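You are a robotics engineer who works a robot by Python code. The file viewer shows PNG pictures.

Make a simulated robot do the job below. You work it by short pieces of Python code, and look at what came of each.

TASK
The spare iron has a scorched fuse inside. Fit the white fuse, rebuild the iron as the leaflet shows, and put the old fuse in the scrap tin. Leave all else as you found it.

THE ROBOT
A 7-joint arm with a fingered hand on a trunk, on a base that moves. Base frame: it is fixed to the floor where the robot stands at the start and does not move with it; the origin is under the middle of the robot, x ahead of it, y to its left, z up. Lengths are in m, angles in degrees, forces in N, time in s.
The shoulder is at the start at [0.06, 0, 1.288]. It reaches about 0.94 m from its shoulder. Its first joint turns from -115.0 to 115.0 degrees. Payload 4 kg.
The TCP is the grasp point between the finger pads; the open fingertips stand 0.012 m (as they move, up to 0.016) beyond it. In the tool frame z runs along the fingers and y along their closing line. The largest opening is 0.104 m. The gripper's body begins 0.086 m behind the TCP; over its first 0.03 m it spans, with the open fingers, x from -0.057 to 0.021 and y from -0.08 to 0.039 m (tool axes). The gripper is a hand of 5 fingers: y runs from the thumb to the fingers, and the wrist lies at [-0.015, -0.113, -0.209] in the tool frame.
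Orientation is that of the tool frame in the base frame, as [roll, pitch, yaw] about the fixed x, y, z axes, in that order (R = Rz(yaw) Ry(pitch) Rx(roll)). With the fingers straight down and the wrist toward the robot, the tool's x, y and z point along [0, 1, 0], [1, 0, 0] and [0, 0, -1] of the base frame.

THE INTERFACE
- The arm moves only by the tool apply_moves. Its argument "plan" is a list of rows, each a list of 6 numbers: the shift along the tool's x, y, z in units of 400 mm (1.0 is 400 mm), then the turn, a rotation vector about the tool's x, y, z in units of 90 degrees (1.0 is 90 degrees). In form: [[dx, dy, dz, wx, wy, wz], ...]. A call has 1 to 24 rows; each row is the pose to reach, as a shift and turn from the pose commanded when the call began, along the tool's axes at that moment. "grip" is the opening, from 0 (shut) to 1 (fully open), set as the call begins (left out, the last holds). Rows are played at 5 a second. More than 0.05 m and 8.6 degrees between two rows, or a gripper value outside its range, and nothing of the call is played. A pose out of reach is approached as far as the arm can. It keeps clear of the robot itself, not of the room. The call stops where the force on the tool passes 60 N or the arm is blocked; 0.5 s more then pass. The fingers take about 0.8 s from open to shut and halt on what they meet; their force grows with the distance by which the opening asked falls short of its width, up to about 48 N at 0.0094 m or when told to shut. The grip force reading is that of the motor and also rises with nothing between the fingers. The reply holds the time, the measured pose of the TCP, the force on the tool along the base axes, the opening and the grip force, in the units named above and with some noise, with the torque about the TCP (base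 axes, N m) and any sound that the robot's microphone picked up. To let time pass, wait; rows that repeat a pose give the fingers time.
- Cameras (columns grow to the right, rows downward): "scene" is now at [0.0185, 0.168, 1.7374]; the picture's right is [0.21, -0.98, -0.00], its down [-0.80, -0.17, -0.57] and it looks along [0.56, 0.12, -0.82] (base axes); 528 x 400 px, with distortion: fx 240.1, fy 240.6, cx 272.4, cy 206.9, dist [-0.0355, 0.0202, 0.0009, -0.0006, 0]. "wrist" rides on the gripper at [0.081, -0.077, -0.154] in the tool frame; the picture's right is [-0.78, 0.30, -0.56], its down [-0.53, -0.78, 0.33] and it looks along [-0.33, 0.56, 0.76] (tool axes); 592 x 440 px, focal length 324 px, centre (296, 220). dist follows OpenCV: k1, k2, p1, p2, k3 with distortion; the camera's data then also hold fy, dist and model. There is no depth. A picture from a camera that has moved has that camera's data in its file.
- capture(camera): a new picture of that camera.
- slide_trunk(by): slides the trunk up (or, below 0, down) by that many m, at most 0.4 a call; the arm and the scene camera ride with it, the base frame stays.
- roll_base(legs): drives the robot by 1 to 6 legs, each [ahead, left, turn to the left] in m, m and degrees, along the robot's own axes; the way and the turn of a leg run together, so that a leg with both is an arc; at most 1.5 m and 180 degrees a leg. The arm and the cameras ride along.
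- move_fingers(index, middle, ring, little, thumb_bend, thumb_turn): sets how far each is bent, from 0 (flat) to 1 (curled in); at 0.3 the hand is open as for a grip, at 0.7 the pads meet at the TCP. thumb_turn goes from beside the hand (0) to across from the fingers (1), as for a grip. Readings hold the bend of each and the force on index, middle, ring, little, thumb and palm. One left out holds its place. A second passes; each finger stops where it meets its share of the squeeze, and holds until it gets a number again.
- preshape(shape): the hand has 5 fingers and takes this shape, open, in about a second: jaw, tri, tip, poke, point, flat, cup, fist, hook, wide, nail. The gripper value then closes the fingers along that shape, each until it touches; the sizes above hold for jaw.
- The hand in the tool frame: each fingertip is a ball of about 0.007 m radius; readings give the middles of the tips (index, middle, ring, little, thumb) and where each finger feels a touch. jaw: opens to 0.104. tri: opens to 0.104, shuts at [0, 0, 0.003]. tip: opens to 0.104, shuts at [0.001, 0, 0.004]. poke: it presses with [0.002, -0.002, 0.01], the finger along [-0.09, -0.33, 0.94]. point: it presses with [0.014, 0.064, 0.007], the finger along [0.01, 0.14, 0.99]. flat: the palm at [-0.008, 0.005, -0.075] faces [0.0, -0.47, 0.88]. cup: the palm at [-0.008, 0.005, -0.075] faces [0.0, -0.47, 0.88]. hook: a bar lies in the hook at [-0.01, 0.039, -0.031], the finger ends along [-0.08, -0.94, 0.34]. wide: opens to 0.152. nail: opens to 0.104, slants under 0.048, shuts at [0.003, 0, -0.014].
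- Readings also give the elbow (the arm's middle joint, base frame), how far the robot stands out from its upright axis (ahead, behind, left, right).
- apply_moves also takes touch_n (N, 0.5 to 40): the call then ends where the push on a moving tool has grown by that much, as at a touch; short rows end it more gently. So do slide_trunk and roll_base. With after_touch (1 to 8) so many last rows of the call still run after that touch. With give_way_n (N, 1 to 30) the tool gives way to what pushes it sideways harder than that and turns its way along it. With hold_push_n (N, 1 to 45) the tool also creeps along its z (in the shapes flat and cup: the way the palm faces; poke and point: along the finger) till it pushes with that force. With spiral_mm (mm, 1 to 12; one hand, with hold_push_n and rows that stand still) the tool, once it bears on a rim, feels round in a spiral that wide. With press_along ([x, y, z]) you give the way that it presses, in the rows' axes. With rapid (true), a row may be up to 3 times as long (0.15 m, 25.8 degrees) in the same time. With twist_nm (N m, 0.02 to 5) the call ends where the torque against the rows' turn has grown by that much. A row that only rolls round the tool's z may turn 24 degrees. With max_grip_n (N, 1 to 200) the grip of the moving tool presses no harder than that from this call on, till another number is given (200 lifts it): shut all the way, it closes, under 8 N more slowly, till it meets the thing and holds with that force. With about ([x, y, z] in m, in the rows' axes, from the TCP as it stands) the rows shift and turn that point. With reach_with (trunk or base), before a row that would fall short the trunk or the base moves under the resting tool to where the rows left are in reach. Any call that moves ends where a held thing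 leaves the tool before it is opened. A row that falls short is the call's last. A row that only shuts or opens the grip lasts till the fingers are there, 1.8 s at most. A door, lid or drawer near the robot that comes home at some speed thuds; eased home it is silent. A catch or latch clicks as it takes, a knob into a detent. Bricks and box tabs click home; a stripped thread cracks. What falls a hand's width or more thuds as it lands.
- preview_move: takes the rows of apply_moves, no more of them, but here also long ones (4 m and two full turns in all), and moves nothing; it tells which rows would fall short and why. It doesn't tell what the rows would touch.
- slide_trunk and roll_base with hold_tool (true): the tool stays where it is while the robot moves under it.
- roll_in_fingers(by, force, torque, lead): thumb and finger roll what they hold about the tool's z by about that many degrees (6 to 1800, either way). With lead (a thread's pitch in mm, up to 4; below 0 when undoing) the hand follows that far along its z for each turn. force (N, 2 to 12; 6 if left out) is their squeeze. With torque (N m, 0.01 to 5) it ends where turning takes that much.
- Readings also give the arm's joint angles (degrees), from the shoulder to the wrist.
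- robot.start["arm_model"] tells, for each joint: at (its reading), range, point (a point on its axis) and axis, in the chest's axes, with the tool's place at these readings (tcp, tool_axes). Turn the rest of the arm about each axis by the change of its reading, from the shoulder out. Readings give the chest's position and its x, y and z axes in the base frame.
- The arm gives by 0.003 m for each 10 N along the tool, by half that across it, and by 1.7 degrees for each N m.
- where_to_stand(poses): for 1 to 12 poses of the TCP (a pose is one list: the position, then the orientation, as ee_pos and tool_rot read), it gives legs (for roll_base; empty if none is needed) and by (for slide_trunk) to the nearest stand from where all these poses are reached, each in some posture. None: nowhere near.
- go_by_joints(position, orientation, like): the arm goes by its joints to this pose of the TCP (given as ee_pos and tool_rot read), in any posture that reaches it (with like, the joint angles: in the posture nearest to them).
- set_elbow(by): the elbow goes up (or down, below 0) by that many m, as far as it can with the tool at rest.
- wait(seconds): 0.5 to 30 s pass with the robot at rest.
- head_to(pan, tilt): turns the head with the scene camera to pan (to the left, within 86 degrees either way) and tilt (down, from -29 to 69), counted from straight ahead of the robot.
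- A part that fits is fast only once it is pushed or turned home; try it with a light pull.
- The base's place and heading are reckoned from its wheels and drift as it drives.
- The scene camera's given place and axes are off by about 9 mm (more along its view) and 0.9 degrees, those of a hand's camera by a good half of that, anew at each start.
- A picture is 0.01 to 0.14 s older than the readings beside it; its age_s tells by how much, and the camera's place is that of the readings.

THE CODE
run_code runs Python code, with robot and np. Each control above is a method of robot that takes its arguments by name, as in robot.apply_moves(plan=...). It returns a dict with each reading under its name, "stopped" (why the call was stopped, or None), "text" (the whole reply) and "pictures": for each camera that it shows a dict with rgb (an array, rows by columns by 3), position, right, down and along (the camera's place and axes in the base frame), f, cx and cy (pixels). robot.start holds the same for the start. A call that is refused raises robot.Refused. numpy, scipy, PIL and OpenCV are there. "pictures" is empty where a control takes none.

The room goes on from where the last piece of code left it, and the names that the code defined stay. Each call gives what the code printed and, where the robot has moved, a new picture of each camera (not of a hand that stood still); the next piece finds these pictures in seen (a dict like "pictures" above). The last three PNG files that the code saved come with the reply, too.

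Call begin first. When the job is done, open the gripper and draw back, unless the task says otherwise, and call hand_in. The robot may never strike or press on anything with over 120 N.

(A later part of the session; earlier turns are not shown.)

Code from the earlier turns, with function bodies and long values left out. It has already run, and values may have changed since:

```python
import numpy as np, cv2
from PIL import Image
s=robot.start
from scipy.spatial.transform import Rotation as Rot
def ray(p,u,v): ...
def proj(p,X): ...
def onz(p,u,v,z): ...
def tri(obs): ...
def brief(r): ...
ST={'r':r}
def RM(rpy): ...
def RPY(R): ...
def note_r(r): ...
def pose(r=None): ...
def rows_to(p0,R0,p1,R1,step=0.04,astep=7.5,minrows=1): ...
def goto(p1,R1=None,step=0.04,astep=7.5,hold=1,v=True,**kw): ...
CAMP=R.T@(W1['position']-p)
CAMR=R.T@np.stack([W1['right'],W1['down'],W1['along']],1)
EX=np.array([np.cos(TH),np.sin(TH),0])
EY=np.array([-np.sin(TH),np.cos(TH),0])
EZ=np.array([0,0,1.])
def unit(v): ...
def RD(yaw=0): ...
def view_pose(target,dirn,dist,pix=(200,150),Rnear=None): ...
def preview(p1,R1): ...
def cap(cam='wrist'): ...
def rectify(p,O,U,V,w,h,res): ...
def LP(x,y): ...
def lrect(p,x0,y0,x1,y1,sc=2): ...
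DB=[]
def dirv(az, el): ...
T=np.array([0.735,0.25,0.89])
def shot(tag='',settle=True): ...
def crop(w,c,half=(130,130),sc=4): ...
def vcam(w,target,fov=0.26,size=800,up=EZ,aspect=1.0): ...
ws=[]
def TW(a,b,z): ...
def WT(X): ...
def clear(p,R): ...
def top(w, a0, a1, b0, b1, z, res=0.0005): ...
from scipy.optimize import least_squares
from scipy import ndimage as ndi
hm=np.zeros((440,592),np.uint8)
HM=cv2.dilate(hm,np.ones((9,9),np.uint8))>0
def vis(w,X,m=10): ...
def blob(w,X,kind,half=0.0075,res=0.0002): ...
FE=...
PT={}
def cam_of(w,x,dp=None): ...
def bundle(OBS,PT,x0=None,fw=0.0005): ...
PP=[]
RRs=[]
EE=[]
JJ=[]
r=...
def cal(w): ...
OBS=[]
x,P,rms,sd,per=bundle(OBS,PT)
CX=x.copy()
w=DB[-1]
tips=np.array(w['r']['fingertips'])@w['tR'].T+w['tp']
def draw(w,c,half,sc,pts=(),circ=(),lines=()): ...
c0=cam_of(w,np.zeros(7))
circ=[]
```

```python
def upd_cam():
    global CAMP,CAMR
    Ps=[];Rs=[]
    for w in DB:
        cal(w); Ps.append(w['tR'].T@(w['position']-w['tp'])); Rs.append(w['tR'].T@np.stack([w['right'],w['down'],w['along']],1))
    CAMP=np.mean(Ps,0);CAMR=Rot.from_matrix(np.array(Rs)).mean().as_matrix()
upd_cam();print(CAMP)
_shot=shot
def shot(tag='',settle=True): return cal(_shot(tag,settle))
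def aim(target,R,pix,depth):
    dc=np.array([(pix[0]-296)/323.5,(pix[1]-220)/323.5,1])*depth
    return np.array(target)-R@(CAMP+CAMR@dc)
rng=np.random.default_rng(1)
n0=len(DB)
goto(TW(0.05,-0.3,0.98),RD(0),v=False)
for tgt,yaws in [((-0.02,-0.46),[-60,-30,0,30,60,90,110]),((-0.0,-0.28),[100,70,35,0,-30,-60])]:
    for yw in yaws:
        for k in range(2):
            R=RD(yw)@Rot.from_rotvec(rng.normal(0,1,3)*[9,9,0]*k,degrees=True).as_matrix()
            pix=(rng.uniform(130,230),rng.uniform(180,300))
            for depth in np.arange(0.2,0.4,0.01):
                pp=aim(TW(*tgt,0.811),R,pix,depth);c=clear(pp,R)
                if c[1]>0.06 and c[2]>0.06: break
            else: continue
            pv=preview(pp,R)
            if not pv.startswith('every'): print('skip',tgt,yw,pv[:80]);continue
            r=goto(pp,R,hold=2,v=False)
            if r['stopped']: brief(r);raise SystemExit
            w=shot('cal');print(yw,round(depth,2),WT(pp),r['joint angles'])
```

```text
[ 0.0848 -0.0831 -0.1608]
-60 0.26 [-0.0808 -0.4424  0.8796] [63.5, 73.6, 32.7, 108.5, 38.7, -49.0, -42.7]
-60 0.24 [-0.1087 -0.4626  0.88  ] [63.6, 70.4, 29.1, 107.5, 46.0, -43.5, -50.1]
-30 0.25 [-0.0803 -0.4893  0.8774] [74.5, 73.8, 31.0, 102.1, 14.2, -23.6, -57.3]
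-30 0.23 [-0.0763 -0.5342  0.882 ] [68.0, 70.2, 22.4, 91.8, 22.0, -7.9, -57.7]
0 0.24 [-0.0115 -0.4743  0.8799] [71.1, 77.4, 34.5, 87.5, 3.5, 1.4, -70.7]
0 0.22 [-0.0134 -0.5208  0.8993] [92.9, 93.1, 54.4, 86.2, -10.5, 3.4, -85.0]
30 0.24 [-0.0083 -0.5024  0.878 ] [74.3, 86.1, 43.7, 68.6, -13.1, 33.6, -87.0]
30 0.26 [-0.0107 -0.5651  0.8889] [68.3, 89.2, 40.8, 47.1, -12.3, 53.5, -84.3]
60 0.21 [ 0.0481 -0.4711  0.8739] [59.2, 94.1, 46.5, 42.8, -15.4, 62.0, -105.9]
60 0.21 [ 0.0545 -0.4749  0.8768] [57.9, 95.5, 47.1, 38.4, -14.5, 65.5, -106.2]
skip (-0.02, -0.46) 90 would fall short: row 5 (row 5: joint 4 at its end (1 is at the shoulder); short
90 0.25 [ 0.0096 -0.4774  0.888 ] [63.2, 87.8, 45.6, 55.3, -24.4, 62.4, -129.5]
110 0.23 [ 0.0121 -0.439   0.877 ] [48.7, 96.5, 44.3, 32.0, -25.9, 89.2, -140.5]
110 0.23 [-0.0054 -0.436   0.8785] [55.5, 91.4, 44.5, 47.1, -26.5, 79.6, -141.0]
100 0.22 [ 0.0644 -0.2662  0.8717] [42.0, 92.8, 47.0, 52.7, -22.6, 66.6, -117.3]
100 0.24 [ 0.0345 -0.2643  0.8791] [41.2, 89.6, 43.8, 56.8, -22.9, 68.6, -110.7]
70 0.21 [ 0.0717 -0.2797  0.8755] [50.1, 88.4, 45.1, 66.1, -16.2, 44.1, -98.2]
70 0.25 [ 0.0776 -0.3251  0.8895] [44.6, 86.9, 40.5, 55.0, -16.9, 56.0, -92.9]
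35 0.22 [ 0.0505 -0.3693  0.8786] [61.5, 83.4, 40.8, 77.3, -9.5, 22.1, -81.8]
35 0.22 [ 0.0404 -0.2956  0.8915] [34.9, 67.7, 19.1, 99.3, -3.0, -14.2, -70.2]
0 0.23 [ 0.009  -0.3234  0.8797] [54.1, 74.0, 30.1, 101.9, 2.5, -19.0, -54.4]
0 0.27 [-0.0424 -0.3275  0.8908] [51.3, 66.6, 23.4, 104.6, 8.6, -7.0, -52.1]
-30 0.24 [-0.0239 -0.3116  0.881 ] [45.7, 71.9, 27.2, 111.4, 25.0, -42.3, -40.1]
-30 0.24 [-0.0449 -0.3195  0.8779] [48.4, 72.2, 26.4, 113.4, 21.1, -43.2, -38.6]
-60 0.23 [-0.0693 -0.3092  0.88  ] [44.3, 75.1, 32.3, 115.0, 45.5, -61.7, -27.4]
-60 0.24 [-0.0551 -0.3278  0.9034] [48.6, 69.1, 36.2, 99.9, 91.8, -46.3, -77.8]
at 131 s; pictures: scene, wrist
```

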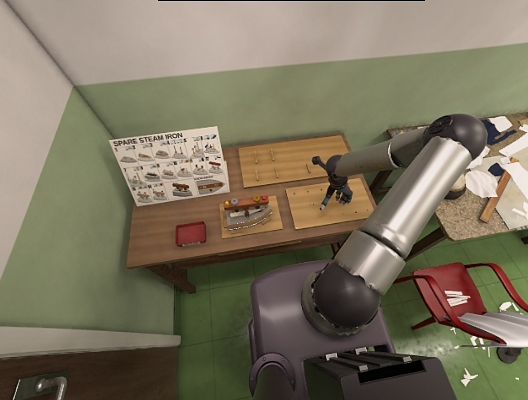

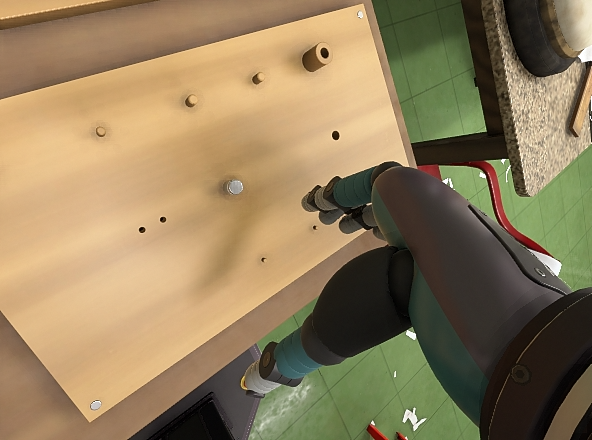

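```python
AM=s['arm_model'] if isinstance(s,dict) else robot.start['arm_model']
def fk(q,r):
    T=np.eye(4);ax=[];pt=[]
    for i in range(7):
        a=unit(AM['axis'][i]);c=np.array(AM['point'][i])
        ax.append(T[:3,:3]@a);pt.append(T[:3,:3]@c+T[:3,3])
        Ri=Rot.from_rotvec(a*np.radians(q[i]-AM['at'][i])).as_matrix()
        Ti=np.eye(4);Ti[:3,:3]=Ri;Ti[:3,3]=c-Ri@c;T=T@Ti
    C=np.array(r['chest axes']).T;c0=np.array(r['chest position'])
    return np.array(ax)@C.T,np.array(pt)@C.T+c0,C@(T[:3,:3]@np.array(AM['tcp'])+T[:3,3])+c0
for w in DB:
    w['ax'],w['pt'],t=fk(w['r']['joint angles'],w['r']); w['fkerr']=t-w['tp']
print(np.array([w['fkerr'] for w in DB]).std(0),np.array([w['fkerr'] for w in DB]).mean(0))
OBS=[]
for n,(a,b,kind) in FE.items():
    X=P.get(n,PT[n]+0.004*EY);ds=[]
    for i,w in enumerate(DB):
        if vis(w,X,10) and np.linalg.norm(X-w['position'])<0.45:
            q=blob(w,X,kind,0.0075 if n in('h1','h2') else 0.010)
            if q is not None and (0.003 if kind=='dark' else 0.0057)<q[1]<0.011: OBS.append((i,n,q[0]));ds.append(round(float(q[1])*1000,1))
    print(n,len(ds),np.median(ds) if ds else 0)
def cam_j(w,x,dj):
    c=cam_of(w,x)
    om=(w['ax']*dj[:,None]).sum(0); dp=(np.cross(w['ax'],c['position']-w['pt'])*dj[:,None]).sum(0)
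    R=Rot.from_rotvec(om).as_matrix()
    c['position']=c['position']+dp
    for k in('right','down','along'): c[k]=R@c[k]
    return c
def bundle2(OBS,PT,js=1e-6,fw=0.0005,pv=None):
    names=[n for n in PT if sum(o[1]==n for o in OBS)>=3]; ob=[o for o in OBS if o[1] in names]
    idx={n:i for i,n in enumerate(names)}; vi=sorted(set(o[0] for o in ob))
    by={i:([idx[o[1]] for o in ob if o[0]==i],np.array([o[2] for o in ob if o[0]==i])) for i in vi}
    def res(z):
        x=z[:7];dj=z[7:14];P=z[14:].reshape(-1,3);out=[]
        for i in vi:
            c=cam_j(DB[i],x,dj); out.append((np.atleast_2d(proj(c,P[by[i][0]]))-by[i][1]).ravel())
        out.append(np.r_[x[:3]/0.006,x[3:6]/0.01,x[6]/fw,dj/js]*0.3)
        return np.concatenate(out)
    z0=np.r_[CX,np.zeros(7),np.concatenate([PT[n] for n in names])]
    s=least_squares(res,z0,loss='soft_l1',f_scale=0.7,x_scale=0.001)
    rr=res(s.x)[:-14].reshape(-1,2)
    cov=np.linalg.inv(s.jac.T@s.jac)*np.mean(rr**2)
    k=0;per={}
    for i in vi:
        n=len(by[i][0]);per[i]=(n,rr[k:k+n].mean(0).round(2),float(np.sqrt(((rr[k:k+n]-rr[k:k+n].mean(0))**2).mean()).round(2)));k+=n
    return s.x[:7],s.x[7:14],{n:s.x[14+3*idx[n]:17+3*idx[n]] for n in names},np.sqrt(np.mean(rr**2)),np.sqrt(np.diag(cov))[:14],per
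for js,fw in[(1e-6,0.0005),(0.003,0.0005),(0.003,0.02)]:
    x,dj,P2,rms,sd,per=bundle2(OBS,{**PT,**P},js,fw)
    print('js',js,x[:3]*1000,np.degrees(x[3:6]),x[6],'dj',np.degrees(dj),'rms',rms,sd[:3]*1000,np.degrees(sd[3:6]))
    print(np.array([WT(P2[n]) for n in P2]).T)
print([(i,*per[i]) for i in per])
```

```text
[0.001  0.0009 0.0007] [-0.0002  0.0007  0.0002]
h1 21 4.1
h2 21 4.1
h3 22 8.7
h4 20 6.45
h5 16 5.35
s1 12 6.35
s2 8 6.2
s3 9 6.7
s4 8 6.15
s5 1 6.1
s6 6 6.25
s7 0 0
js 1e-06 [  0.2527   0.1332 -10.3736] [ 0.0033 -0.2365  0.0022] -0.00022234287612254034 dj [-0.  0.  0.  0.  0.  0. -0.] rms 0.9072944979692081 [0.6307 0.539  0.6283] [0.0984 0.1207 0.0801]
[[-0.002  -0.0015  0.0029 -0.0673 -0.066   0.0918  0.1003 -0.0914 -0.1     0.1597]
 [-0.2678 -0.2838 -0.4611 -0.4628 -0.5181 -0.1824 -0.5343 -0.5404 -0.1879 -0.5342]
 [ 0.8118  0.8117  0.8114  0.8113  0.811   0.8127  0.8134  0.8106  0.8135  0.8115]]
js 0.003 [ -0.3904  -0.1521 -10.4702] [ 0.069  -0.2179 -0.1791] -0.0003429193480148641 dj [-0.0275 -0.1112  0.0779  0.1342  0.1599  0.0022 -0.0685] rms 0.8591506106373152 [0.8286 0.879  0.6426] [0.1595 0.1515 0.4591]
[[-0.002  -0.0015  0.0037 -0.0664 -0.0649  0.0915  0.1013 -0.0903 -0.1003  0.1606]
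 [-0.2661 -0.2821 -0.4594 -0.4614 -0.5167 -0.1804 -0.5321 -0.5389 -0.1865 -0.5317]
 [ 0.813   0.8129  0.8124  0.8122  0.8119  0.8136  0.8139  0.8114  0.8145  0.8124]]
js 0.003 [-0.4544 -0.1882 -9.5903] [ 0.0624 -0.2039 -0.187 ] -0.004073830808552491 dj [-0.0292 -0.1054  0.081   0.1317  0.1598  0.0012 -0.0627] rms 0.8605962373354937 [0.8257 0.8775 1.2498] [0.1596 0.1515 0.4586]
[[-0.002  -0.0015  0.0037 -0.0663 -0.0649  0.0915  0.1013 -0.0902 -0.1003  0.1607]
 [-0.266  -0.282  -0.4594 -0.4614 -0.5166 -0.1804 -0.532  -0.5388 -0.1865 -0.5317]
 [ 0.813   0.8129  0.8124  0.8122  0.812   0.8137  0.814   0.8115  0.8145  0.8125]]
[(4, 2, array([ 0.16, -0.32]), 0.17), (5, 4, array([ 0.93, -0.55]), 0.39), (6, 6, array([-0.92,  0.73]), 0.28), (7, 4, array([0.61, 0.09]), 0.18), (8, 4, array([0.08, 0.14]), 0.37), (9, 4, array([-0.71, -0.15]), 0.14), (10, 5, array([ 0.03, -0.44]), 0.12), (11, 4, array([-0.34, -0.14]), 0.11), (12, 5, array([-0.02,  0.07]), 0.58), (15, 1, array([-1.64,  0.25]), 0.0), (16, 6, array([-0.22,  0.18]), 0.29), (17, 5, array([ 2.02, -0.48]), 0.57), (18, 4, array([-0.29,  1.15]), 0.21), (19, 6, array([0.11, 0.04]), 0.36), (20, 2, array([-0.51,  0.83]), 0.17), (21, 3, array([-0.13,  0.15]), 0.14), (22, 6, array([0.08, 0.07]), 0.1), (23, 4, array([ 2.23, -0.52]), 0.47), (24, 5, array([-2.49,  1.14]), 0.41), (25, 5, array([ 0.64, -1.06]), 0.77), (26, 7, array([-0.34, -0.86]), 0.29), (27, 3, array([1.35, 1.19]), 0.22), (28, 3, array([1.  , 1.53]), 0.64), (29, 3, array([-0.83, -0.21]), 0.05), (30, 3, array([-0.77, -0.04]), 0.35), (31, 3, array([-0.41,  0.49]), 0.1), (32, 4, array([ 0.53, -1.03]), 0.33), (33, 4, array([ 1.11, -0.29]), 0.14), (34, 3, array([ 0.09, -0.04]), 0.3), (35, 4, array([0.21, 0.28]), 0.11), (36, 6, array([-0.49,  0.16]), 0.19), (37, 3, array([-0.42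, -0.12]), 0.19), (38, 3, array([ 0.94, -1.89]), 0.03), (39, 4, array([ 0.3 , -0.32]), 0.26), (40, 5, array([-0.66,  0.1 ]), 0.55)]
at 131 s; pictures: none, as the robot has not moved
```

```python
CX=np.array([0.0,0.0,-0.0104,0,np.radians(-0.22),0,0]);P={n:v for n,v in bundle2(OBS,{**PT,**P})[2].items()}
upd_cam()
d=np.array([w['tR'].T@(w['position']-w['tp'])-CAMP for w in DB]);print('cam-vs-tool spread mm',np.abs(d).max(0)*1000)
def board_err(w):
    E=[]
    for n in P:
        kind=FE[n][2];X=P[n]
        if vis(w,X,10):
            q=blob(w,X,kind,0.0075 if n in('h1','h2') else 0.010)
            if q is not None and (0.003 if kind=='dark' else 0.0057)<q[1]<0.011: E.append(q[2]-X)
    E=np.array(E);return np.array([E@EX,E@EY]).T.mean(0)*1000,len(E)
p0=TW(0.0,-0.36,0.89);R0=RD(0)
goto(p0+[0,0,0.03],R0,v=False)
for nm,dv in [('z+',EZ),('x+',EX),('x-',-EX),('y+',EY),('y-',-EY),('z+',EZ),('z-',-EZ),('x+',EX),('x-',-EX),('y+',EY),('y-',-EY)]:
    goto(p0+dv*0.025,R0,v=False);r=goto(p0,R0,v=False);w=shot('bl')
    print(nm,(WT(w['tp'])-WT(p0))*1000,Rot.from_matrix(w['tR']@R0.T).as_rotvec(degrees=True),'seen-true',board_err(w),w['r']['joint angles'])
```

```text
cam-vs-tool spread mm [2.649  2.3737 2.1194]
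z+ [-0.5645  0.052  -0.2   ] [-0.0774 -0.2898 -0.1   ] seen-true (array([0.1629, 0.0809]), 3) [67.7, 78.5, 40.7, 101.1, 24.2, -16.4, -89.1]
x+ [ 0.4728  0.4315 -0.3   ] [ 0.0258  0.0966 -0.1   ] seen-true (array([0.8886, 0.0868]), 3) [67.8, 78.8, 41.3, 100.9, 26.3, -16.5, -91.3]
x- [-0.6168 -1.3072 -1.2   ] [ 0.0258  0.0966 -0.1   ] seen-true (array([-0.1432, -0.7753]), 3) [67.6, 78.7, 40.8, 100.7, 25.3, -16.2, -90.1]
y+ [ 0.9294 -0.8958 -0.4   ] [-0.1015 -0.3869  0.4   ] seen-true (array([ 0.0076, -0.1586]), 3) [67.8, 78.6, 40.7, 100.7, 23.5, -15.8, -89.0]
y- [ 0.7689  0.0963 -0.1   ] [ 0.219   0.045  -0.0998] seen-true (array([1.0939, 0.6194]), 3) [67.4, 79.0, 40.8, 100.5, 25.6, -16.3, -90.4]
z+ [ 0.1049 -0.9082  0.    ] [0.2696 0.2394 0.4005] seen-true (array([0.6619, 0.2722]), 3) [66.9, 78.3, 40.0, 100.2, 25.1, -15.1, -89.4]
z- [-0.5583 -0.3603 -1.2   ] [ 0.2898 -0.0774 -0.1   ] seen-true (array([0.4927, 0.1316]), 3) [67.8, 78.3, 41.0, 101.0, 26.0, -15.9, -90.6]
x+ [ 0.659  -0.6573 -1.3   ] [ 0.2902 -0.0761  0.4   ] seen-true (array([ 0.0708, -0.5668]), 3) [67.3, 77.8, 40.4, 100.7, 25.2, -15.2, -89.5]
x- [ 0.9559  0.56   -0.4   ] [-0.1932  0.0516 -0.1   ] seen-true (array([0.7514, 0.0718]), 3) [67.4, 79.1, 40.9, 100.6, 25.6, -16.7, -90.6]
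y+ [-0.4679  0.0777 -0.6   ] [-0.2708 -0.238  -0.1995] seen-true (array([0.1292, 0.7121]), 3) [67.6, 79.2, 41.0, 100.9, 24.1, -17.1, -89.3]
y- [ 0.3753 -1.1467  0.2   ] [-0.0255 -0.0967  0.3   ] seen-true (array([-0.3906, -0.6509]), 3) [68.0, 79.1, 41.2, 100.5, 25.8, -16.1, -91.6]
at 157 s; pictures: scene, wrist
```

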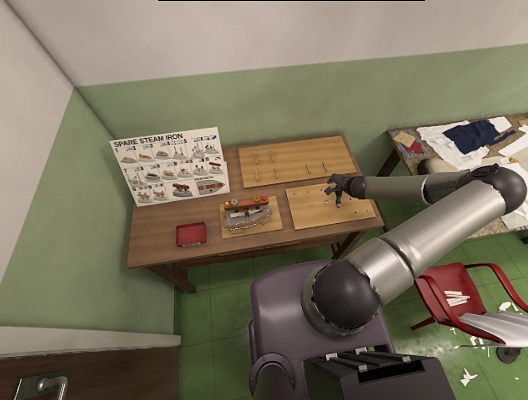

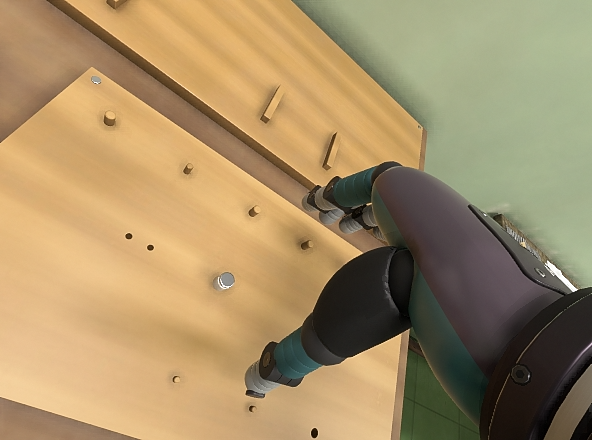

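```python
def rel(d=(0,0,0),w=(0,0,0),n=1,hold=1,**kw):
    rows=[[float(x) for x in np.r_[np.array(d)*(i+1)/n/0.4,np.array(w)*(i+1)/n/90]] for i in range(n)]
    return note_r(robot.apply_moves(plan=rows+[rows[-1]]*hold,**kw))
wref=shot('bl')
def pix(w):
    w2=dict(wref);w2['rgb']=w['rgb']
    return np.concatenate([blob(w2,P[n],'dark',0.0075)[0] for n in('h1','h4')])
pr=pix(wref)
for d in [(0.025,0,0),(-0.025,0,0),(0,0.025,0),(0,-0.025,0),(0,0,-0.025),(0,0,0.025),(0.025,0,0),(0,0.025,0),(0,0,-0.025),(0.002,0,0),(-0.002,0,0)]:
    rel(d);rel(-np.array(d));w=shot('bl')
    print(d,'px',(pix(w)-pr).round(2),'tool',((w['tp']-wref['tp'])*1000).round(1),Rot.from_matrix(w['tR']@wref['tR'].T).as_rotvec(degrees=True).round(2),'cam',((w['position']-wref['position'])*1000).round(1),np.degrees(np.cross(wref['along'],w['along'])).round(2))
```

```text
(0.025, 0, 0) px [0.88 0.31 0.78 0.42] tool [ 1.1 -0.6  0.8] [0. 0. 0.] cam [ 0.2  0.6 -0.3] [ 0.  0. -0.]
(-0.025, 0, 0) px [0.74 0.57 0.25 0.09] tool [ 0.2 -0.4  0.5] [0. 0. 0.] cam [0.1 0.5 0.4] [0.01 0.01 0.  ]
(0, 0.025, 0) px [0.36 1.35 0.03 0.88] tool [ 0.8 -0.8  1.5] [0. 0. 0.] cam [ 1.9  2.  -0.3] [0.05 0.01 0.02]
(0, -0.025, 0) px [ 0.77 -0.15  0.29 -0.52] tool [-0.7 -0.1  0.6] [0. 0. 0.] cam [ 0.7 -0.3 -1.9] [-0.04 -0.05  0.  ]
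(0, 0, -0.025) px [ 0.92 -0.27  0.04 -1.1 ] tool [-1.6  0.3  2.5] [0. 0. 0.] cam [ 0.4 -0.2 -1.5] [-0.04 -0.04 -0.  ]
(0, 0, 0.025) px [-0.2  -0.12 -0.84 -0.75] tool [ 0.  -0.3  1.4] [0. 0. 0.] cam [ 0.8  0.4 -0.1] [ 0.09 -0.03  0.07]
(0.025, 0, 0) px [ 0.14 -0.29 -0.25 -0.59] tool [-0.3  0.4  1. ] [0. 0. 0.] cam [1.1 0.6 0.1] [ 0.06 -0.    0.04]
(0, 0.025, 0) px [-0.19 -0.12 -0.55 -0.37] tool [-0.5 -0.3  1. ] [0. 0. 0.] cam [1.3 0.4 0.3] [ 0.07 -0.    0.04]
(0, 0, -0.025) px [0.85 0.85 0.5  0.61] tool [ 0.4 -0.7  1.2] [0. 0. 0.] cam [ 1.5  1.2 -0.9] [0.13 0.04 0.05]
(0.002, 0, 0) px [ 0.74 -0.28  0.51 -0.38] tool [ 0.4 -0.5  0.3] [0. 0. 0.] cam [ 1.8  0.9 -0.2] [ 0.    0.02 -0.01]
(-0.002, 0, 0) px [0.48 0.28 0.19 0.08] tool [0.7 0.7 0.8] [0. 0. 0.] cam [2.1 0.8 0.1] [ 0.    0.02 -0.01]
at 179 s; pictures: scene, wrist
```

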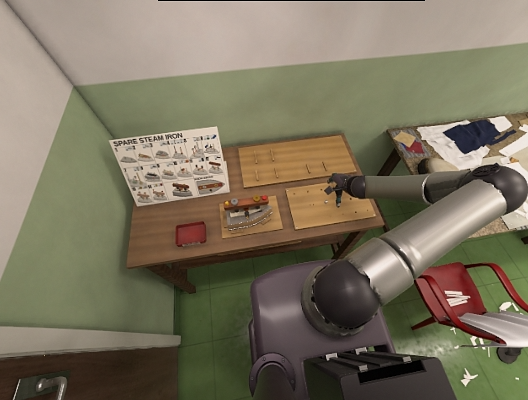

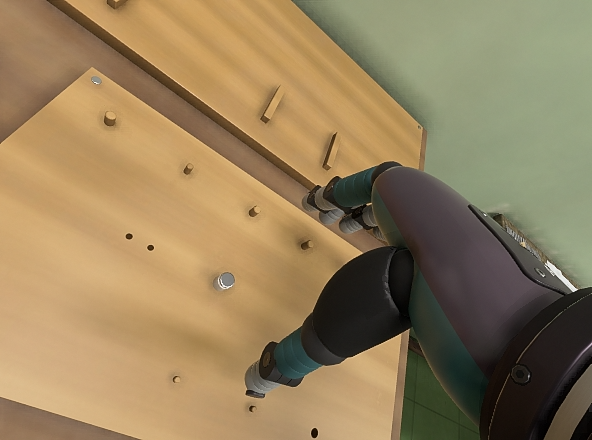

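```python
def Rc0(w): return Rot.from_matrix(np.stack([w['right0'],w['down0'],w['along0']],1)).as_matrix()
U=DB[:52]
Rs=Rot.from_matrix(np.array([w['tR'].T@Rc0(w) for w in U]));CAMR0=Rs.mean().as_matrix()
print('rot spread',(Rs*Rs.mean().inv()).as_rotvec(degrees=True).std(0))
for w in DB: w['Rt']=Rc0(w)@CAMR0.T
d=np.array([w['Rt'].T@(w['position0']-w['tp']) for w in DB]);CAMP0=d.mean(0);print(CAMP0,d.std(0))
for w in DB: w['pt0']=(w['tp']+w['position0']-w['Rt']@CAMP0)/2
def mkcam(pt,Rt,x):
    R=Rt@CAMR0@Rot.from_rotvec(x[3:6]).as_matrix()
    return dict(position=pt+Rt@(CAMP0+CAMR0@x[:3]),right=R[:,0],down=R[:,1],along=R[:,2],f=323.5*(1+x[6]),cx=296,cy=220)
OBS=[]
for n in P:
    kind=FE[n][2]
    for i,w in enumerate(DB[:52]):
        if vis(w,P[n],10) and np.linalg.norm(P[n]-w['position'])<0.45:
            q=blob(w,P[n],kind,0.0075 if n in('h1','h2') else 0.010)
            if q is not None and (0.003 if kind=='dark' else 0.0057)<q[1]<0.011: OBS.append((i,n,q[0]))
def bundle3(OBS,PT,fw=0.0005,sp=0.00055,sr=0.05,sig=0.2):
    names=[n for n in PT if sum(o[1]==n for o in OBS)>=3]; ob=[o for o in OBS if o[1] in names]
    idx={n:i for i,n in enumerate(names)}; vi=sorted(set(o[0] for o in ob));nP=3*len(names)
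    by={i:([idx[o[1]] for o in ob if o[0]==i],np.array([o[2] for o in ob if o[0]==i])) for i in vi}
    sg=np.array([sig if n[0]!='s' else 2*sig for n in names])
    def res(z):
        x=z[:7];P=z[7:7+nP].reshape(-1,3);D=z[7+nP:].reshape(-1,6);out=[]
        for k,i in enumerate(vi):
            c=mkcam(DB[i]['pt0']+D[k,:3],Rot.from_rotvec(D[k,3:]).as_matrix()@DB[i]['Rt'],x)
            out.append(((np.atleast_2d(proj(c,P[by[i][0]]))-by[i][1])/sg[by[i][0]][:,None]).ravel())
        out.append(np.r_[x[:3]/0.006,x[3:6]/0.01,x[6]/fw,(D[:,:3]/sp).ravel(),(D[:,3:]/np.radians(sr)).ravel()])
        return np.concatenate(out)
    z0=np.r_[CX,np.concatenate([PT[n] for n in names]),np.zeros(6*len(vi))]
    s=least_squares(res,z0,loss='soft_l1',f_scale=2,x_scale=0.001,max_nfev=15)
    D=s.x[7+nP:].reshape(-1,6)
    cov=np.linalg.inv(s.jac.T@s.jac)
    print('pix rms/sig',np.sqrt(np.mean(s.fun[:2*len(ob)]**2)),'D',D[:,:3].std(0)*1000,np.degrees(D[:,3:].std(0)),'cost',s.cost)
    return s.x[:7],{n:s.x[7+3*idx[n]:10+3*idx[n]] for n in names},np.sqrt(np.diag(cov))[:7]
for fw,sr in[(0.0005,0.05),(0.01,0.05),(0.0005,0.15)]:
    x,P3,sd=bundle3(OBS,P,fw,sr=sr)
    print(x[:3]*1000,np.degrees(x[3:6]),x[6],'sd',sd[:3]*1000,np.degrees(sd[3:6]),sd[6]);print(np.array([WT(P3[n]) for n in P3]).T)
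```

```text
rot spread [0.0862 0.078  0.0643]
[ 0.081  -0.0776 -0.154 ] [0.0009 0.0011 0.0009]
pix rms/sig 0.38607761976026583 D [0.4033 0.342  0.2621] [0.0073 0.0072 0.0195] cost 51.59268459867571
[ -0.4594  -0.9609 -10.6082] [-0.13    0.007   0.0129] -6.432911405158096e-05 sd [0.4328 0.3058 0.5357] [0.0505 0.055  0.0492] 0.00048253629053120027
[[-0.0014 -0.001   0.0029 -0.0671 -0.0659  0.0926  0.1001 -0.0915 -0.0992  0.1582]
 [-0.2679 -0.284  -0.461  -0.4625 -0.5175 -0.1829 -0.5348 -0.5392 -0.1871 -0.5336]
 [ 0.8126  0.8126  0.8126  0.8127  0.8127  0.8135  0.8138  0.8136  0.8132  0.8137]]
pix rms/sig 0.3868658329167583 D [0.4037 0.34   0.262 ] [0.0074 0.0073 0.0193] cost 51.48509482812062
[ -0.4685  -0.9865 -10.4203] [-0.135   0.0084  0.0128] -0.0008396592454649884 sd [0.433  0.3106 0.671 ] [0.0516 0.0551 0.0491] 0.001738284986540794
[[-0.0014 -0.001   0.0029 -0.0671 -0.0659  0.0926  0.1001 -0.0915 -0.0992  0.1583]
 [-0.2679 -0.2839 -0.461  -0.4625 -0.5175 -0.1829 -0.5347 -0.5392 -0.1871 -0.5336]
 [ 0.8126  0.8126  0.8126  0.8127  0.8127  0.8135  0.8138  0.8137  0.8133  0.8137]]
pix rms/sig 0.27648278983353564 D [0.3591 0.2977 0.2299] [0.0393 0.0436 0.0587] cost 39.19544361182623
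[ -0.4525  -1.0123 -10.691 ] [-0.1335  0.0107  0.0009] -3.162503445489142e-05 sd [0.4987 0.3474 0.5732] [0.0636 0.0747 0.06  ] 0.0004865677534476729
[[-0.0014 -0.001   0.003  -0.0671 -0.0659  0.0926  0.1003 -0.0915 -0.0993  0.1584]
 [-0.2679 -0.2839 -0.461  -0.4626 -0.5176 -0.1829 -0.535  -0.5393 -0.1871 -0.5337]
 [ 0.8126  0.8126  0.8125  0.8126  0.8126  0.8136  0.8135  0.8136  0.8133  0.8135]]
at 179 s; pictures: none, as the robot has not moved
```

```python
CX=np.r_[-0.00046,-0.00096,-0.0106,np.radians([-0.13,0.007,0.013]),0];P=P3
old=[]
for w in ws:
    c=dict(position=w['position0'],right=w['right0'],down=w['down0'],along=w['along0'],f=323.5,cx=296,cy=220,rgb=w['rgb'])
    old.append((c,vcam(c,T,0.3,800)))
for w in DB: w.update(mkcam(w['pt0'],w['Rt'],CX))
CAMP=CAMP0+CAMR0@CX[:3];CAMR=CAMR0@Rot.from_rotvec(CX[3:6]).as_matrix()
def rawpix(c,v,uv):
    o,d=ray(v,*uv);return proj(c,o+d)
pk={'yel':[(147,429),(151,322),(259,430),(237,186)],'sil':[(236,428),(241,318),(328,370),(283,219)],'bra':[(511,421),(506,312),(492,239),(447,352)],'red':[(602,419),(595,319),(537,213),(515,414)],'val':[(371,522),(369,484),(483,452),(288,414)]}
IR={}
for n,l in pk.items():
    X,e=tri([(w,*rawpix(*o,uv)) for w,o,uv in zip(ws,old,l)]);IR[n]=X;print(n,WT(X),e)
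K={'p':None,'R':None,'var':1.0}
def meas(r):
    pt=np.array(r['ee_pos']);pic=r.get('pictures',{}).get('wrist')
    if pic is None: pic=robot.capture(camera='wrist')['pictures']['wrist']
    Rt=Rc0({k+'0':pic[k] for k in('right','down','along')})@CAMR0.T
    return (pt+np.array(pic['position'])-Rt@CAMP0)/2,Rt,pic
def kreset(r):
    ST['r']=r;K['p'],K['R'],_=meas(r);K['var']=0.0005**2;K['Ra']=K['R'];K['pm']=K['p']
def kupd(r,d,w,loaded=False):
    ST['r']=r
    K['p']=K['p']+K['R']@d;K['R']=K['R']@Rot.from_rotvec(w,degrees=True).as_matrix()
    dist=np.linalg.norm(d)+np.linalg.norm(w)*0.003
    K['var']+=(0.00008+0.002*dist)**2
    pm,Rm,_=meas(r);K['Ra']=Rm;K['pm']=pm
    F=np.linalg.norm(r.get('mean force',r['contact_force']))
    inn=pm-K['p']
    if F<3 and not loaded:
        if np.linalg.norm(inn)>0.003: print('  [track reset]',inn*1000);kreset(r);return
        if dist>0.0005:
            g=K['var']/(K['var']+0.0005**2);K['p']=K['p']+g*inn;K['var']*=1-g
            K['R']=Rot.from_rotvec(0.4*Rot.from_matrix(Rm@K['R'].T).as_rotvec()).as_matrix()@K['R']
def pose(r=None):
    if r is None: return K['p'].copy(),K['R'].copy()
    return np.array(r['ee_pos'],float),RM(r['tool_rot'])
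def ori(R):  # yaw, and tilt about EX, EY in degrees
    z=R[:,2];y=R[:,1];return np.array([np.degrees(np.arctan2(y@EY,y@EX)),np.degrees(z@EX),np.degrees(z@EY)]).round(2)
def brief(r):
    extra=[l for l in r['text'].split('\n') if l.split(':')[0] not in KNOWN]
    print('stop',r.get('stopped'),'| cmd',(WT(K['p'])*1000).round(1),'meas',(WT(K['pm'])*1000).round(1),ori(K['Ra']),'| F',(np.array(r.get('mean force',r['contact_force']))@np.array([EX,EY,EZ]).T).round(1),'T',r['wrist_torque'],'| w',r['grip_width'],'g',r['grasp_force'],r.get('finger forces'),extra if extra else '')
KNOWN={'t','ee_pos','tool_rot','contact_force','mean force','wrist_torque','grip_width','grasp_force','shape','bend','finger forces','fingertips','joint angles','elbow','trunk travel left (down, up)','robot x, y, heading','stands out','chest position','chest axes','head pan, tilt'}
def play(rows,loaded=False,**kw):
    """rows: list of (d[m],w[deg]) in tool axes"""
    r=robot.apply_moves(plan=[[float(x) for x in np.r_[np.array(d)/0.4,np.array(w)/90]] for d,w in rows],**kw)
    if r['stopped'] or any(k in kw for k in('hold_push_n','give_way_n','about')): kreset(r)
    else: kupd(r,np.array(rows[-1][0],float),np.array(rows[-1][1],float),loaded)
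    return r
def goto(p1,R1=None,step=0.03,astep=7,hold=2,v=True,loaded=False,**kw):
    while True:
        p0,R0=pose()
        if R1 is None: R1=R0
        d,w,n=rows_to(p0,R0,p1,R1,step,astep)
        m=min(n,24-hold)
        rows=[(d*(i+1)/n,w*(i+1)/n) for i in range(m)]
        rows+=[rows[-1]]*hold
        r=play(rows,loaded,**kw)
        if m==n or r['stopped']: break
    if v or r['stopped']: brief(r)
    return r
def mv(a=0,b=0,z=0,**kw):  # mm, table axes
    return goto(K['p']+(a*EX+b*EY+z*EZ)/1000,None,**kw)
def shot(tag='',settle=True):
    if settle: ST['r']=robot.wait(seconds=0.5)
    pm,Rt,pic=meas({'ee_pos':ST['r']['ee_pos']})
    p=K['p'] if np.linalg.norm(K['p']-pm)<0.002 else pm
    w=dict(rgb=pic['rgb'],tp=p.copy(),tR=Rt,pt0=pm,Rt=Rt,tag=tag,r={k:v for k,v in ST['r'].items() if k not in('pictures','text')});w.update(mkcam(p,Rt,CX))
    DB.append(w);return w
def board_err(w):
    E=[]
    for n in P:
        kind=FE[n][2];X=P[n]
        if vis(w,X,10):
            q=blob(w,X,kind,0.0075 if n in('h1','h2') else 0.010)
            if q is not None and (0.003 if kind=='dark' else 0.0057)<q[1]<0.011: E.append(q[2]-X)
    E=np.array(E).reshape(-1,3);return (np.array([E@EX,E@EY]).T.mean(0)*1000).round(2),len(E)
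kreset(robot.wait(seconds=0.5))
for tgt,yw in [((0,-0.36,0.9),0),((0.02,-0.34,0.89),0),((0,-0.46,0.9),20),((0,-0.46,0.88),20),((0,-0.33,0.93),-20),((0,-0.33,0.89),-20),((0,-0.30,0.89),40),((0,-0.32,0.88),40)]:
    goto(TW(*tgt),RD(yw));print(board_err(shot()))
```

```text
yel [-0.0145  0.085   0.9472] [0.0006, 0.0007, 0.0002, 0.0004]
sil [-0.0141  0.0557  0.949 ] [0.0004, 0.0002, 0.0003, 0.0003]
bra [-0.0121 -0.031   0.9488] [0.0003, 0.0004, 0.0005, 0.0004]
red [-0.0113 -0.0608  0.9447] [0.0002, 0.0003, 0.0001, 0.0003]
val [-0.046   0.0151  0.9006] [0.0005, 0.0004, 0.0006, 0.0003]
stop None | cmd [  -0.3 -360.4  899.6] meas [  -0.6 -360.8  899.3] [-0.3   0.06 -0.12] | F [-0.8 -0.1  0.2] T [0.02, -0.01, 0.01] | w 0.1038 g 0.2 [0.1, 0.0, 0.0, 0.1, 0.0, 0.1] ["joints allow a turn about the tool's z of: [220.0, -170.0]"]
(array([ 0.54, -0.26]), 3)
stop None | cmd [  19.5 -340.3  890.1] meas [  18.6 -340.8  890.2] [-0.21 -0.   -0.02] | F [ 0.4  0.1 -0.5] T [0.03, 0.02, -0.01] | w 0.1038 g 0.1 [0.1, 0.1, 0.0, 0.0, 0.0, 0.0] ["joints allow a turn about the tool's z of: [200.0, -170.0]"]
(array([-0.36,  0.38]), 4)
stop None | cmd [   0.5 -460.1  899.5] meas [   0.9 -460.2  899.1] [19.95  0.01  0.26] | F [-0.1  0.1  0.2] T [0.02, 0.01, 0.02] | w 0.1038 g 0.1 [0.0, 0.0, 0.0, 0.0, 0.0, 0.0] ["joints allow a turn about the tool's z of: [360.0, -120.0]"]
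(array([ 0.53, -0.27]), 5)
stop None | cmd [   0.3 -459.6  879.9] meas [   0.8 -459.   879.7] [19.95 -0.12  0.38] | F [ 0.3  0.6 -0.6] T [0.03, -0.01, 0.01] | w 0.1038 g 0.1 [0.0, 0.1, 0.0, 0.1, 0.0, 0.0] ["joints allow a turn about the tool's z of: [360.0, -120.0]"]
(array([0.06, 0.15]), 4)
stop None | cmd [  -0.2 -329.8  929.9] meas [  -0.4 -329.7  929.8] [-19.91  -0.03   0.12] | F [-0.3 -0.2  0.2] T [0.0, -0.03, -0.02] | w 0.1038 g 0.1 [0.0, 0.1, 0.1, 0.0, 0.0, 0.0] ["joints allow a turn about the tool's z of: [310.0, -200.0]"]
(array([ 0.59, -0.39]), 6)
stop None | cmd [  -0.4 -329.9  890.1] meas [  -0.9 -329.7  890.2] [-19.78  -0.01   0.08] | F [ 0.1  0.3 -0.7] T [-0.01, -0.04, -0.01] | w 0.1038 g 0.0 [0.1, 0.0, 0.1, 0.1, 0.1, 0.0] ["joints allow a turn about the tool's z of: [150.0, -200.0]"]
(array([ 1.16, -0.53]), 6)
stop None | cmd [  -0.3 -300.5  890.3] meas [  -0.5 -300.8  890.5] [39.96  0.08 -0.27] | F [-0.1  0.1 -0.3] T [0.01, 0.01, 0.02] | w 0.1038 g 0.1 [0.0, 0.0, 0.0, 0.1, 0.1, 0.0] ["joints allow a turn about the tool's z of: [180.0, -150.0]"]
(array([ 0.04, -0.43]), 4)
stop None | cmd [  -0.1 -320.2  879.7] meas [  -0.4 -320.4  879.4] [39.97 -0.   -0.05] | F [ 0.1 -0.8 -0.2] T [0.01, -0.01, -0.04] | w 0.1038 g 0.0 [0.0, 0.0, 0.0, 0.0, 0.0, 0.0] ["joints allow a turn about the tool's z of: [170.0, -140.0]"]
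(array([0.38, 0.16]), 4)
at 193 s; pictures: scene, wrist
```

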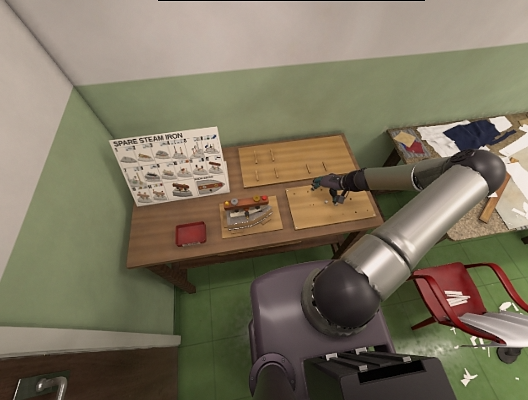

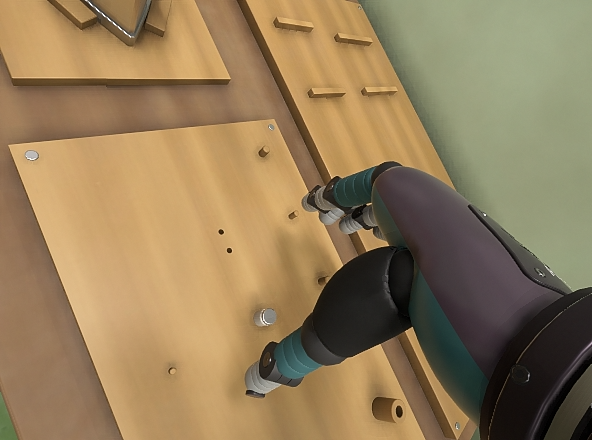

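```python
KNOWN.add("joints allow a turn about the tool's z of")
goto(TW(0,-0.30,0.95),RD(0))
Z3=np.zeros(3)
def grip(g,n=4,**kw):
    r=play([(Z3,Z3)]*n,loaded=True,grip=float(g),**kw);return r
ims=[];TIPS={}
for sh in('tip','nail','tri','jaw'):
    ST['r']=robot.preshape(shape=sh)
    for g in(0.9,0.6,0.45,0.3,0.2,0.12,0):
        r=grip(g);f=np.array(r['fingertips'])*1000;TIPS[sh,g]=f
        print(sh,g,r['grip_width'],r['grasp_force'],f.round(1).tolist())
        if g==0.2: ims.append(r['pictures']['wrist']['rgb'][140:400,190:450])
    grip(0.5)
Image.fromarray(np.hstack(ims)).resize((1560,390),Image.BICUBIC).save('a.png')
```

```text
stop None | cmd [  -0.3 -299.1  949.6] meas [  -0.6 -298.5  949.2] [0.14 0.2  0.06] | F [ 0.1 -0.4  0.6] T [0.01, 0.01, 0.01] | w 0.1038 g 0.1 [0.0, 0.0, 0.1, 0.1, 0.1, 0.0] 
tip 0.9 0.0916 0.0 [[-0.6, 54.6, 4.3], [-9.0, -4.1, -46.6], [-24.9, -6.6, -56.1], [-36.1, -7.9, -61.3], [0.0, -55.0, 3.1]]
tip 0.6 0.0599 0.0 [[0.2, 37.7, 3.7], [-9.0, -4.1, -46.6], [-24.3, -7.0, -54.3], [-36.4, -8.3, -61.6], [0.4, -38.7, 3.2]]
tip 0.45 0.0468 0.1 [[0.2, 29.5, 4.6], [-9.0, -4.1, -46.6], [-24.3, -7.0, -54.3], [-36.4, -8.3, -61.6], [-0.3, -31.2, 2.7]]
tip 0.3 0.0312 0.0 [[0.5, 21.2, 4.6], [-9.0, -4.1, -46.6], [-24.3, -7.0, -54.3], [-36.4, -8.3, -61.6], [0.2, -23.6, 3.1]]
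tip 0.2 0.0205 0.1 [[0.0, 18.4, 4.0], [-9.0, -4.1, -46.6], [-24.3, -7.0, -54.3], [-36.4, -8.3, -61.6], [-0.6, -17.8, 2.9]]
Traceback (most recent call last):
  File "code24", line 13, in <module>
    if g==0.2: ims.append(r['pictures']['wrist']['rgb'][140:400,190:450])
                          ~~~~~~~~~~~~~^^^^^^^^^
KeyError: 'wrist'
at 204 s; pictures: scene, wrist
```

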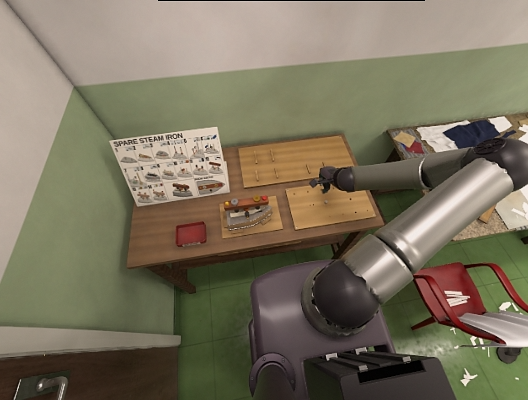

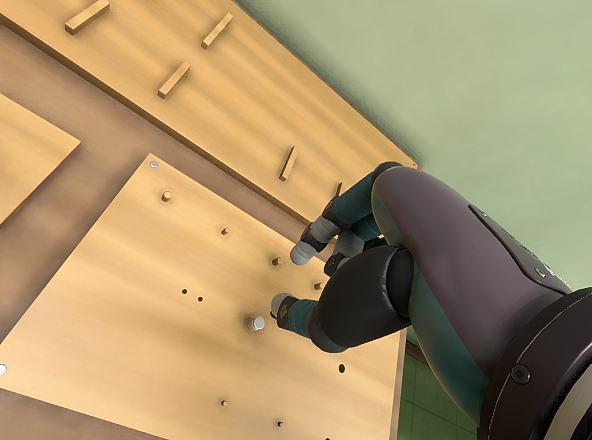

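```python
ims=[]
for sh in('tip','nail','tri','jaw'):
    if sh!='tip': ST['r']=robot.preshape(shape=sh)
    for g in((0.6,0.3,0.12,0) if sh!='tip' else (0.2,0.12,0)):
        r=grip(g);f=np.array(r['fingertips'])*1000;TIPS[sh,g]=f
        print(sh,g,r['grip_width'],r['grasp_force'],f.round(1).tolist())
        if g==0.12:
            w=shot('shape',False);circ=[(proj(w,t),0.007*323.5/((t-w['position'])@w['along']),(0,255,0)) for t in (f/1000)@w['tR'].T+w['tp']]
            ims.append(draw(w,(310,275),(50,60),4,circ=circ))
    grip(0.5)
Image.fromarray(np.hstack(ims)).save('a.png')
```

```text
tip 0.2 0.0204 0.1 [[0.0, 18.4, 4.0], [-9.0, -4.1, -46.6], [-24.3, -7.0, -54.3], [-36.4, -8.3, -61.6], [-0.6, -17.8, 2.9]]
tip 0.12 0.0118 0.1 [[1.5, 12.1, 4.3], [-9.0, -4.1, -46.6], [-25.0, -7.0, -56.2], [-36.4, -8.3, -61.6], [0.1, -13.8, 2.9]]
tip 0 0.001 47.8 [[8.3, -27.1, -15.7], [-9.2, 4.8, -53.0], [-24.5, -7.1, -64.2], [-36.4, -6.6, -69.1], [-3.0, 18.3, -9.1]]
nail 0.6 0.0624 0.1 [[-0.1, 37.9, -3.5], [-9.2, -3.8, -47.0], [-25.0, -6.4, -54.2], [-35.5, -9.1, -61.6], [1.0, -39.2, -3.5]]
nail 0.3 0.0318 0.1 [[1.8, 23.1, -14.1], [-9.2, -3.8, -47.0], [-25.0, -6.4, -54.2], [-37.3, -7.6, -62.1], [1.8, -22.3, -14.8]]
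nail 0.12 0.0127 0.2 [[3.1, 14.6, -14.5], [-9.2, -3.8, -47.0], [-25.0, -6.4, -54.2], [-35.7, -8.3, -61.6], [3.2, -13.6, -15.1]]
nail 0 0.0002 48.2 [[4.6, 4.0, -13.7], [-8.5, -3.7, -54.9], [-24.7, -6.3, -62.9], [-36.7, -6.5, -67.8], [2.1, -5.1, -16.0]]
tri 0.6 0.0623 0.1 [[8.0, 38.1, 4.2], [-8.9, 39.8, 3.8], [-25.2, -6.9, -54.7], [-35.9, -8.3, -62.4], [-0.5, -39.4, 2.3]]
tri 0.3 0.0315 0.0 [[9.5, 22.4, 3.9], [-9.1, 23.0, 4.1], [-25.2, -6.9, -54.7], [-37.1, -7.6, -61.8], [-0.7, -23.2, 3.0]]
tri 0.12 0.0136 0.1 [[8.5, 13.7, 4.6], [-9.3, 14.1, 4.1], [-25.2, -6.9, -54.7], [-35.7, -8.0, -62.6], [-0.1, -14.3, 3.5]]
tri 0 0.0001 48.0 [[10.2, 2.0, 4.0], [-8.9, 0.8, 2.0], [-25.0, -6.4, -62.0], [-35.8, -6.6, -67.8], [0.2, 0.7, 1.2]]
jaw 0.6 0.0626 0.0 [[6.2, 37.9, 3.8], [-11.0, 38.8, 3.4], [-26.6, 38.9, 0.2], [-42.9, 41.1, -13.5], [0.4, -39.0, 3.5]]
jaw 0.3 0.0304 0.1 [[5.9, 22.3, 4.4], [-11.6, 21.5, 4.7], [-26.4, 23.9, 0.2], [-42.5, 25.3, -11.7], [-0.1, -24.4, 2.5]]
jaw 0.12 0.012 0.1 [[6.4, 12.9, 4.1], [-11.2, 13.1, 3.4], [-27.0, 13.5, 0.0], [-42.4, 16.3, -11.3], [0.0, -14.0, 3.1]]
jaw 0 0.0 47.9 [[6.7, 2.9, 3.9], [-6.1, 4.8, 5.7], [-27.0, 4.2, -0.2], [-41.6, 5.8, -12.4], [0.4, 3.0, 0.0]]
at 239 s; pictures: scene, wrist, a.png
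```

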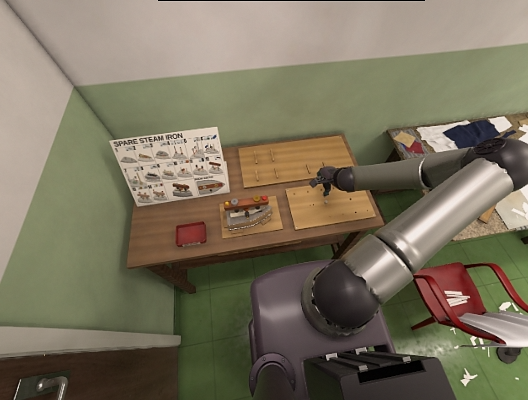

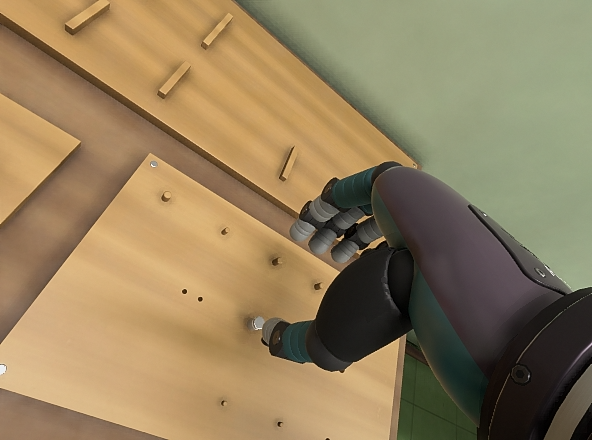

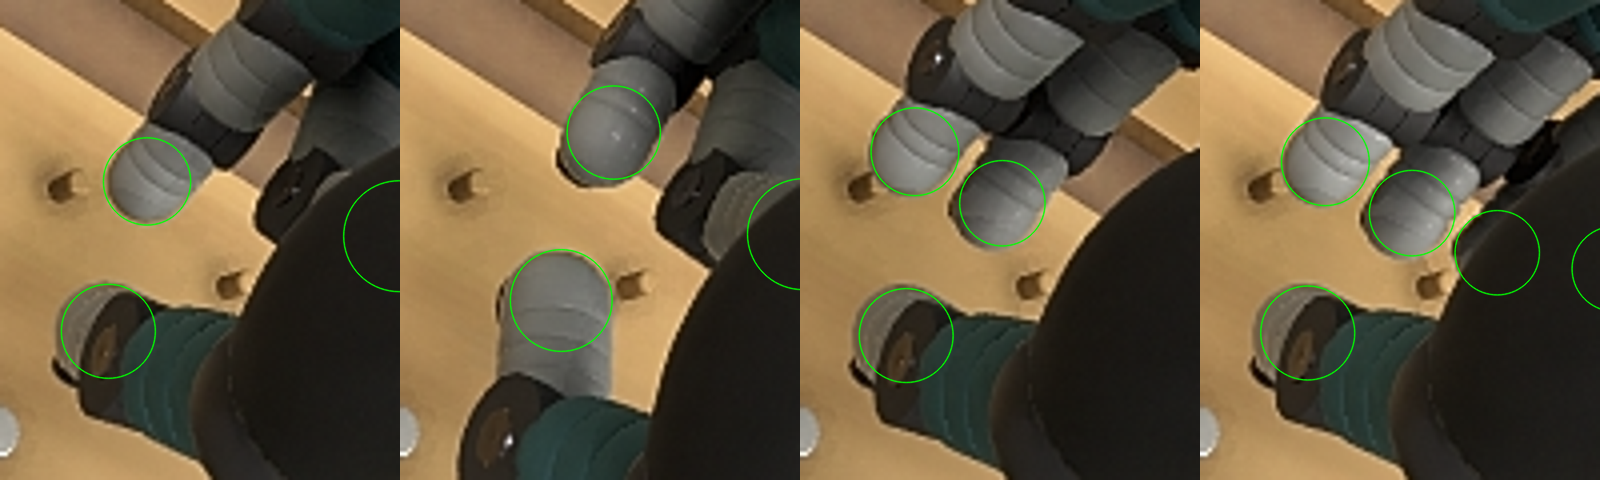

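```python
print(np.degrees(np.arctan2((P['s2']-P['s1'])@EX,(P['s1']-P['s2'])@EY)),np.degrees(np.arctan2((P['s3']-P['s4'])@EX,(P['s4']-P['s3'])@EY)))
TH=np.radians(-14.9+1.24);EX=np.array([np.cos(TH),np.sin(TH),0]);EY=np.array([-np.sin(TH),np.cos(TH),0])
O=(IR['sil']+IR['bra'])/2*[1,1,0];IRC=O+[0,0,0.8]
def TW(a,b,z): return O+(a*EX+b*EY+z*EZ)/1000     # now in mm
def Wm(X): return (WT(X)*1000).round(1)
for n in IR: print(n,Wm(IR[n]))
for n in P: print(n,Wm(P[n]))
ST['r']=robot.preshape(shape='tip');grip(0.4,max_grip_n=10)
goto(TW(-30,-200,1040),RD(0),v=False)
wi=[]
for tgt,az,el,yaw,dist,pix_ in [((0,0,900),40,35,30,0.28,(170,170)),((0,0,900),5,30,10,0.30,(150,200)),((0,0,930),0,88,0,0.27,(150,200)),((0,0,900),-35,35,-25,0.29,(150,190))]:
    pp,RR=view_pose(TW(*tgt),dirv(az,el),dist,pix_,RD(yaw))
    c=clear(pp,RR); pv=preview(pp,RR).split('\n')[0]
    print(Wm(pp),c,pv)
    wi.append((pp,RR))
```

```text
1.2559337526407839 1.2569552776231356
yel [  0.2  72.6 947.2]
sil [ -0.1  43.4 949. ]
bra [  0.1 -43.4 948.8]
red [  0.2 -73.2 944.7]
val [-32.8   3.5 900.6]
h1 [   5.6 -280.4  812.6]
h2 [   5.6 -296.5  812.6]
h3 [   5.8 -473.6  812.5]
h4 [ -64.3 -473.6  812.6]
h5 [ -64.3 -528.7  812.6]
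s1 [ 101.4 -197.5  813.6]
s2 [ 101.5 -549.7  813.5]
s3 [ -90.4 -549.8  813.6]
s4 [ -90.5 -197.6  813.3]
s6 [ 159.6 -549.7  813.5]
[ -17.1 -133.   937.8] (0.228, 0.102, 0.0) every row is in reach
[ -91.7 -101.1  970.3] (0.294, 0.124, 0.038) every row is in reach
[   3.4  -93.1 1022.1] (0.209, 0.186, 0.026) every row is in reach
[-124.3  -28.9  975.6] (0.308, 0.135, 0.037) every row is in reach
at 243 s; pictures: scene, wrist
```

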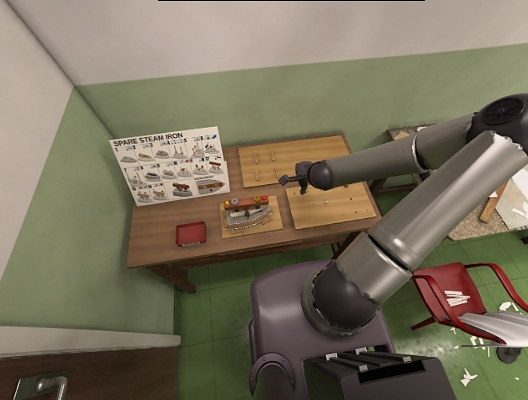

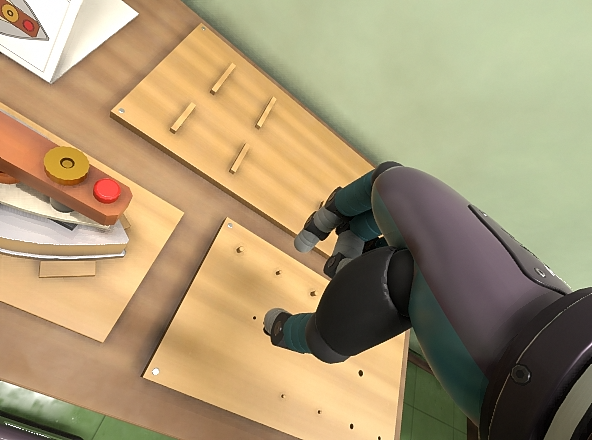

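```python
wv=[]
for i in (2,1,3):
    goto(*wi[i],v=False);wv.append(shot('iron'))
def grid(im,x0,dx,y0,dy,step=10):
    im=im.copy();H,W=im.shape[:2];ov=im.copy()
    xs=np.arange(-1000,1200,step)
    for x in xs:
        u=(x-x0)/dx
        if 0<=u<W: cv2.line(ov,(int(u),0),(int(u),H),(0,255,255),1)
        v=(x-y0)/dy
        if 0<=v<H: cv2.line(ov,(0,int(v)),(W,int(v)),(0,255,255),1)
    im=cv2.addWeighted(im,0.75,ov,0.25,0)
    for x in xs:
        u=(x-x0)/dx;v=(x-y0)/dy
        if 0<=u<W-10: cv2.putText(im,str(x),(int(u)+1,11),0,0.38,(0,0,255),1,cv2.LINE_AA)
        if 15<=v<H: cv2.putText(im,str(x),(1,int(v)-1),0,0.38,(0,0,255),1,cv2.LINE_AA)
    return im
def topv(w,a0,a1,b0,b1,z,res=0.2,step=10):
    return grid(rectify(w,TW(a1,b1,z),-EY,-EX,(b1-b0)/1000+1e-8,(a1-a0)/1000+1e-8,res/1000),b1,-res,a1,-res,step)
def sidev(w,a,b0,b1,z0,z1,res=0.2,step=10):
    return grid(rectify(w,TW(a,b1,z1),-EY,-EZ,(b1-b0)/1000+1e-8,(z1-z0)/1000+1e-8,res/1000),b1,-res,z1,-res,step)
def save(im,n='a.png'): Image.fromarray(im).save(n)
save(np.vstack([topv(wv[0],-25,25,-100,100,949,0.16),sidev(wv[1],0,-100,100,850,965,0.16)]))
```

```text
[track reset] [ 13.2078 -70.3525  -4.8334]
at 250 s; pictures: scene, wrist, a.png
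```

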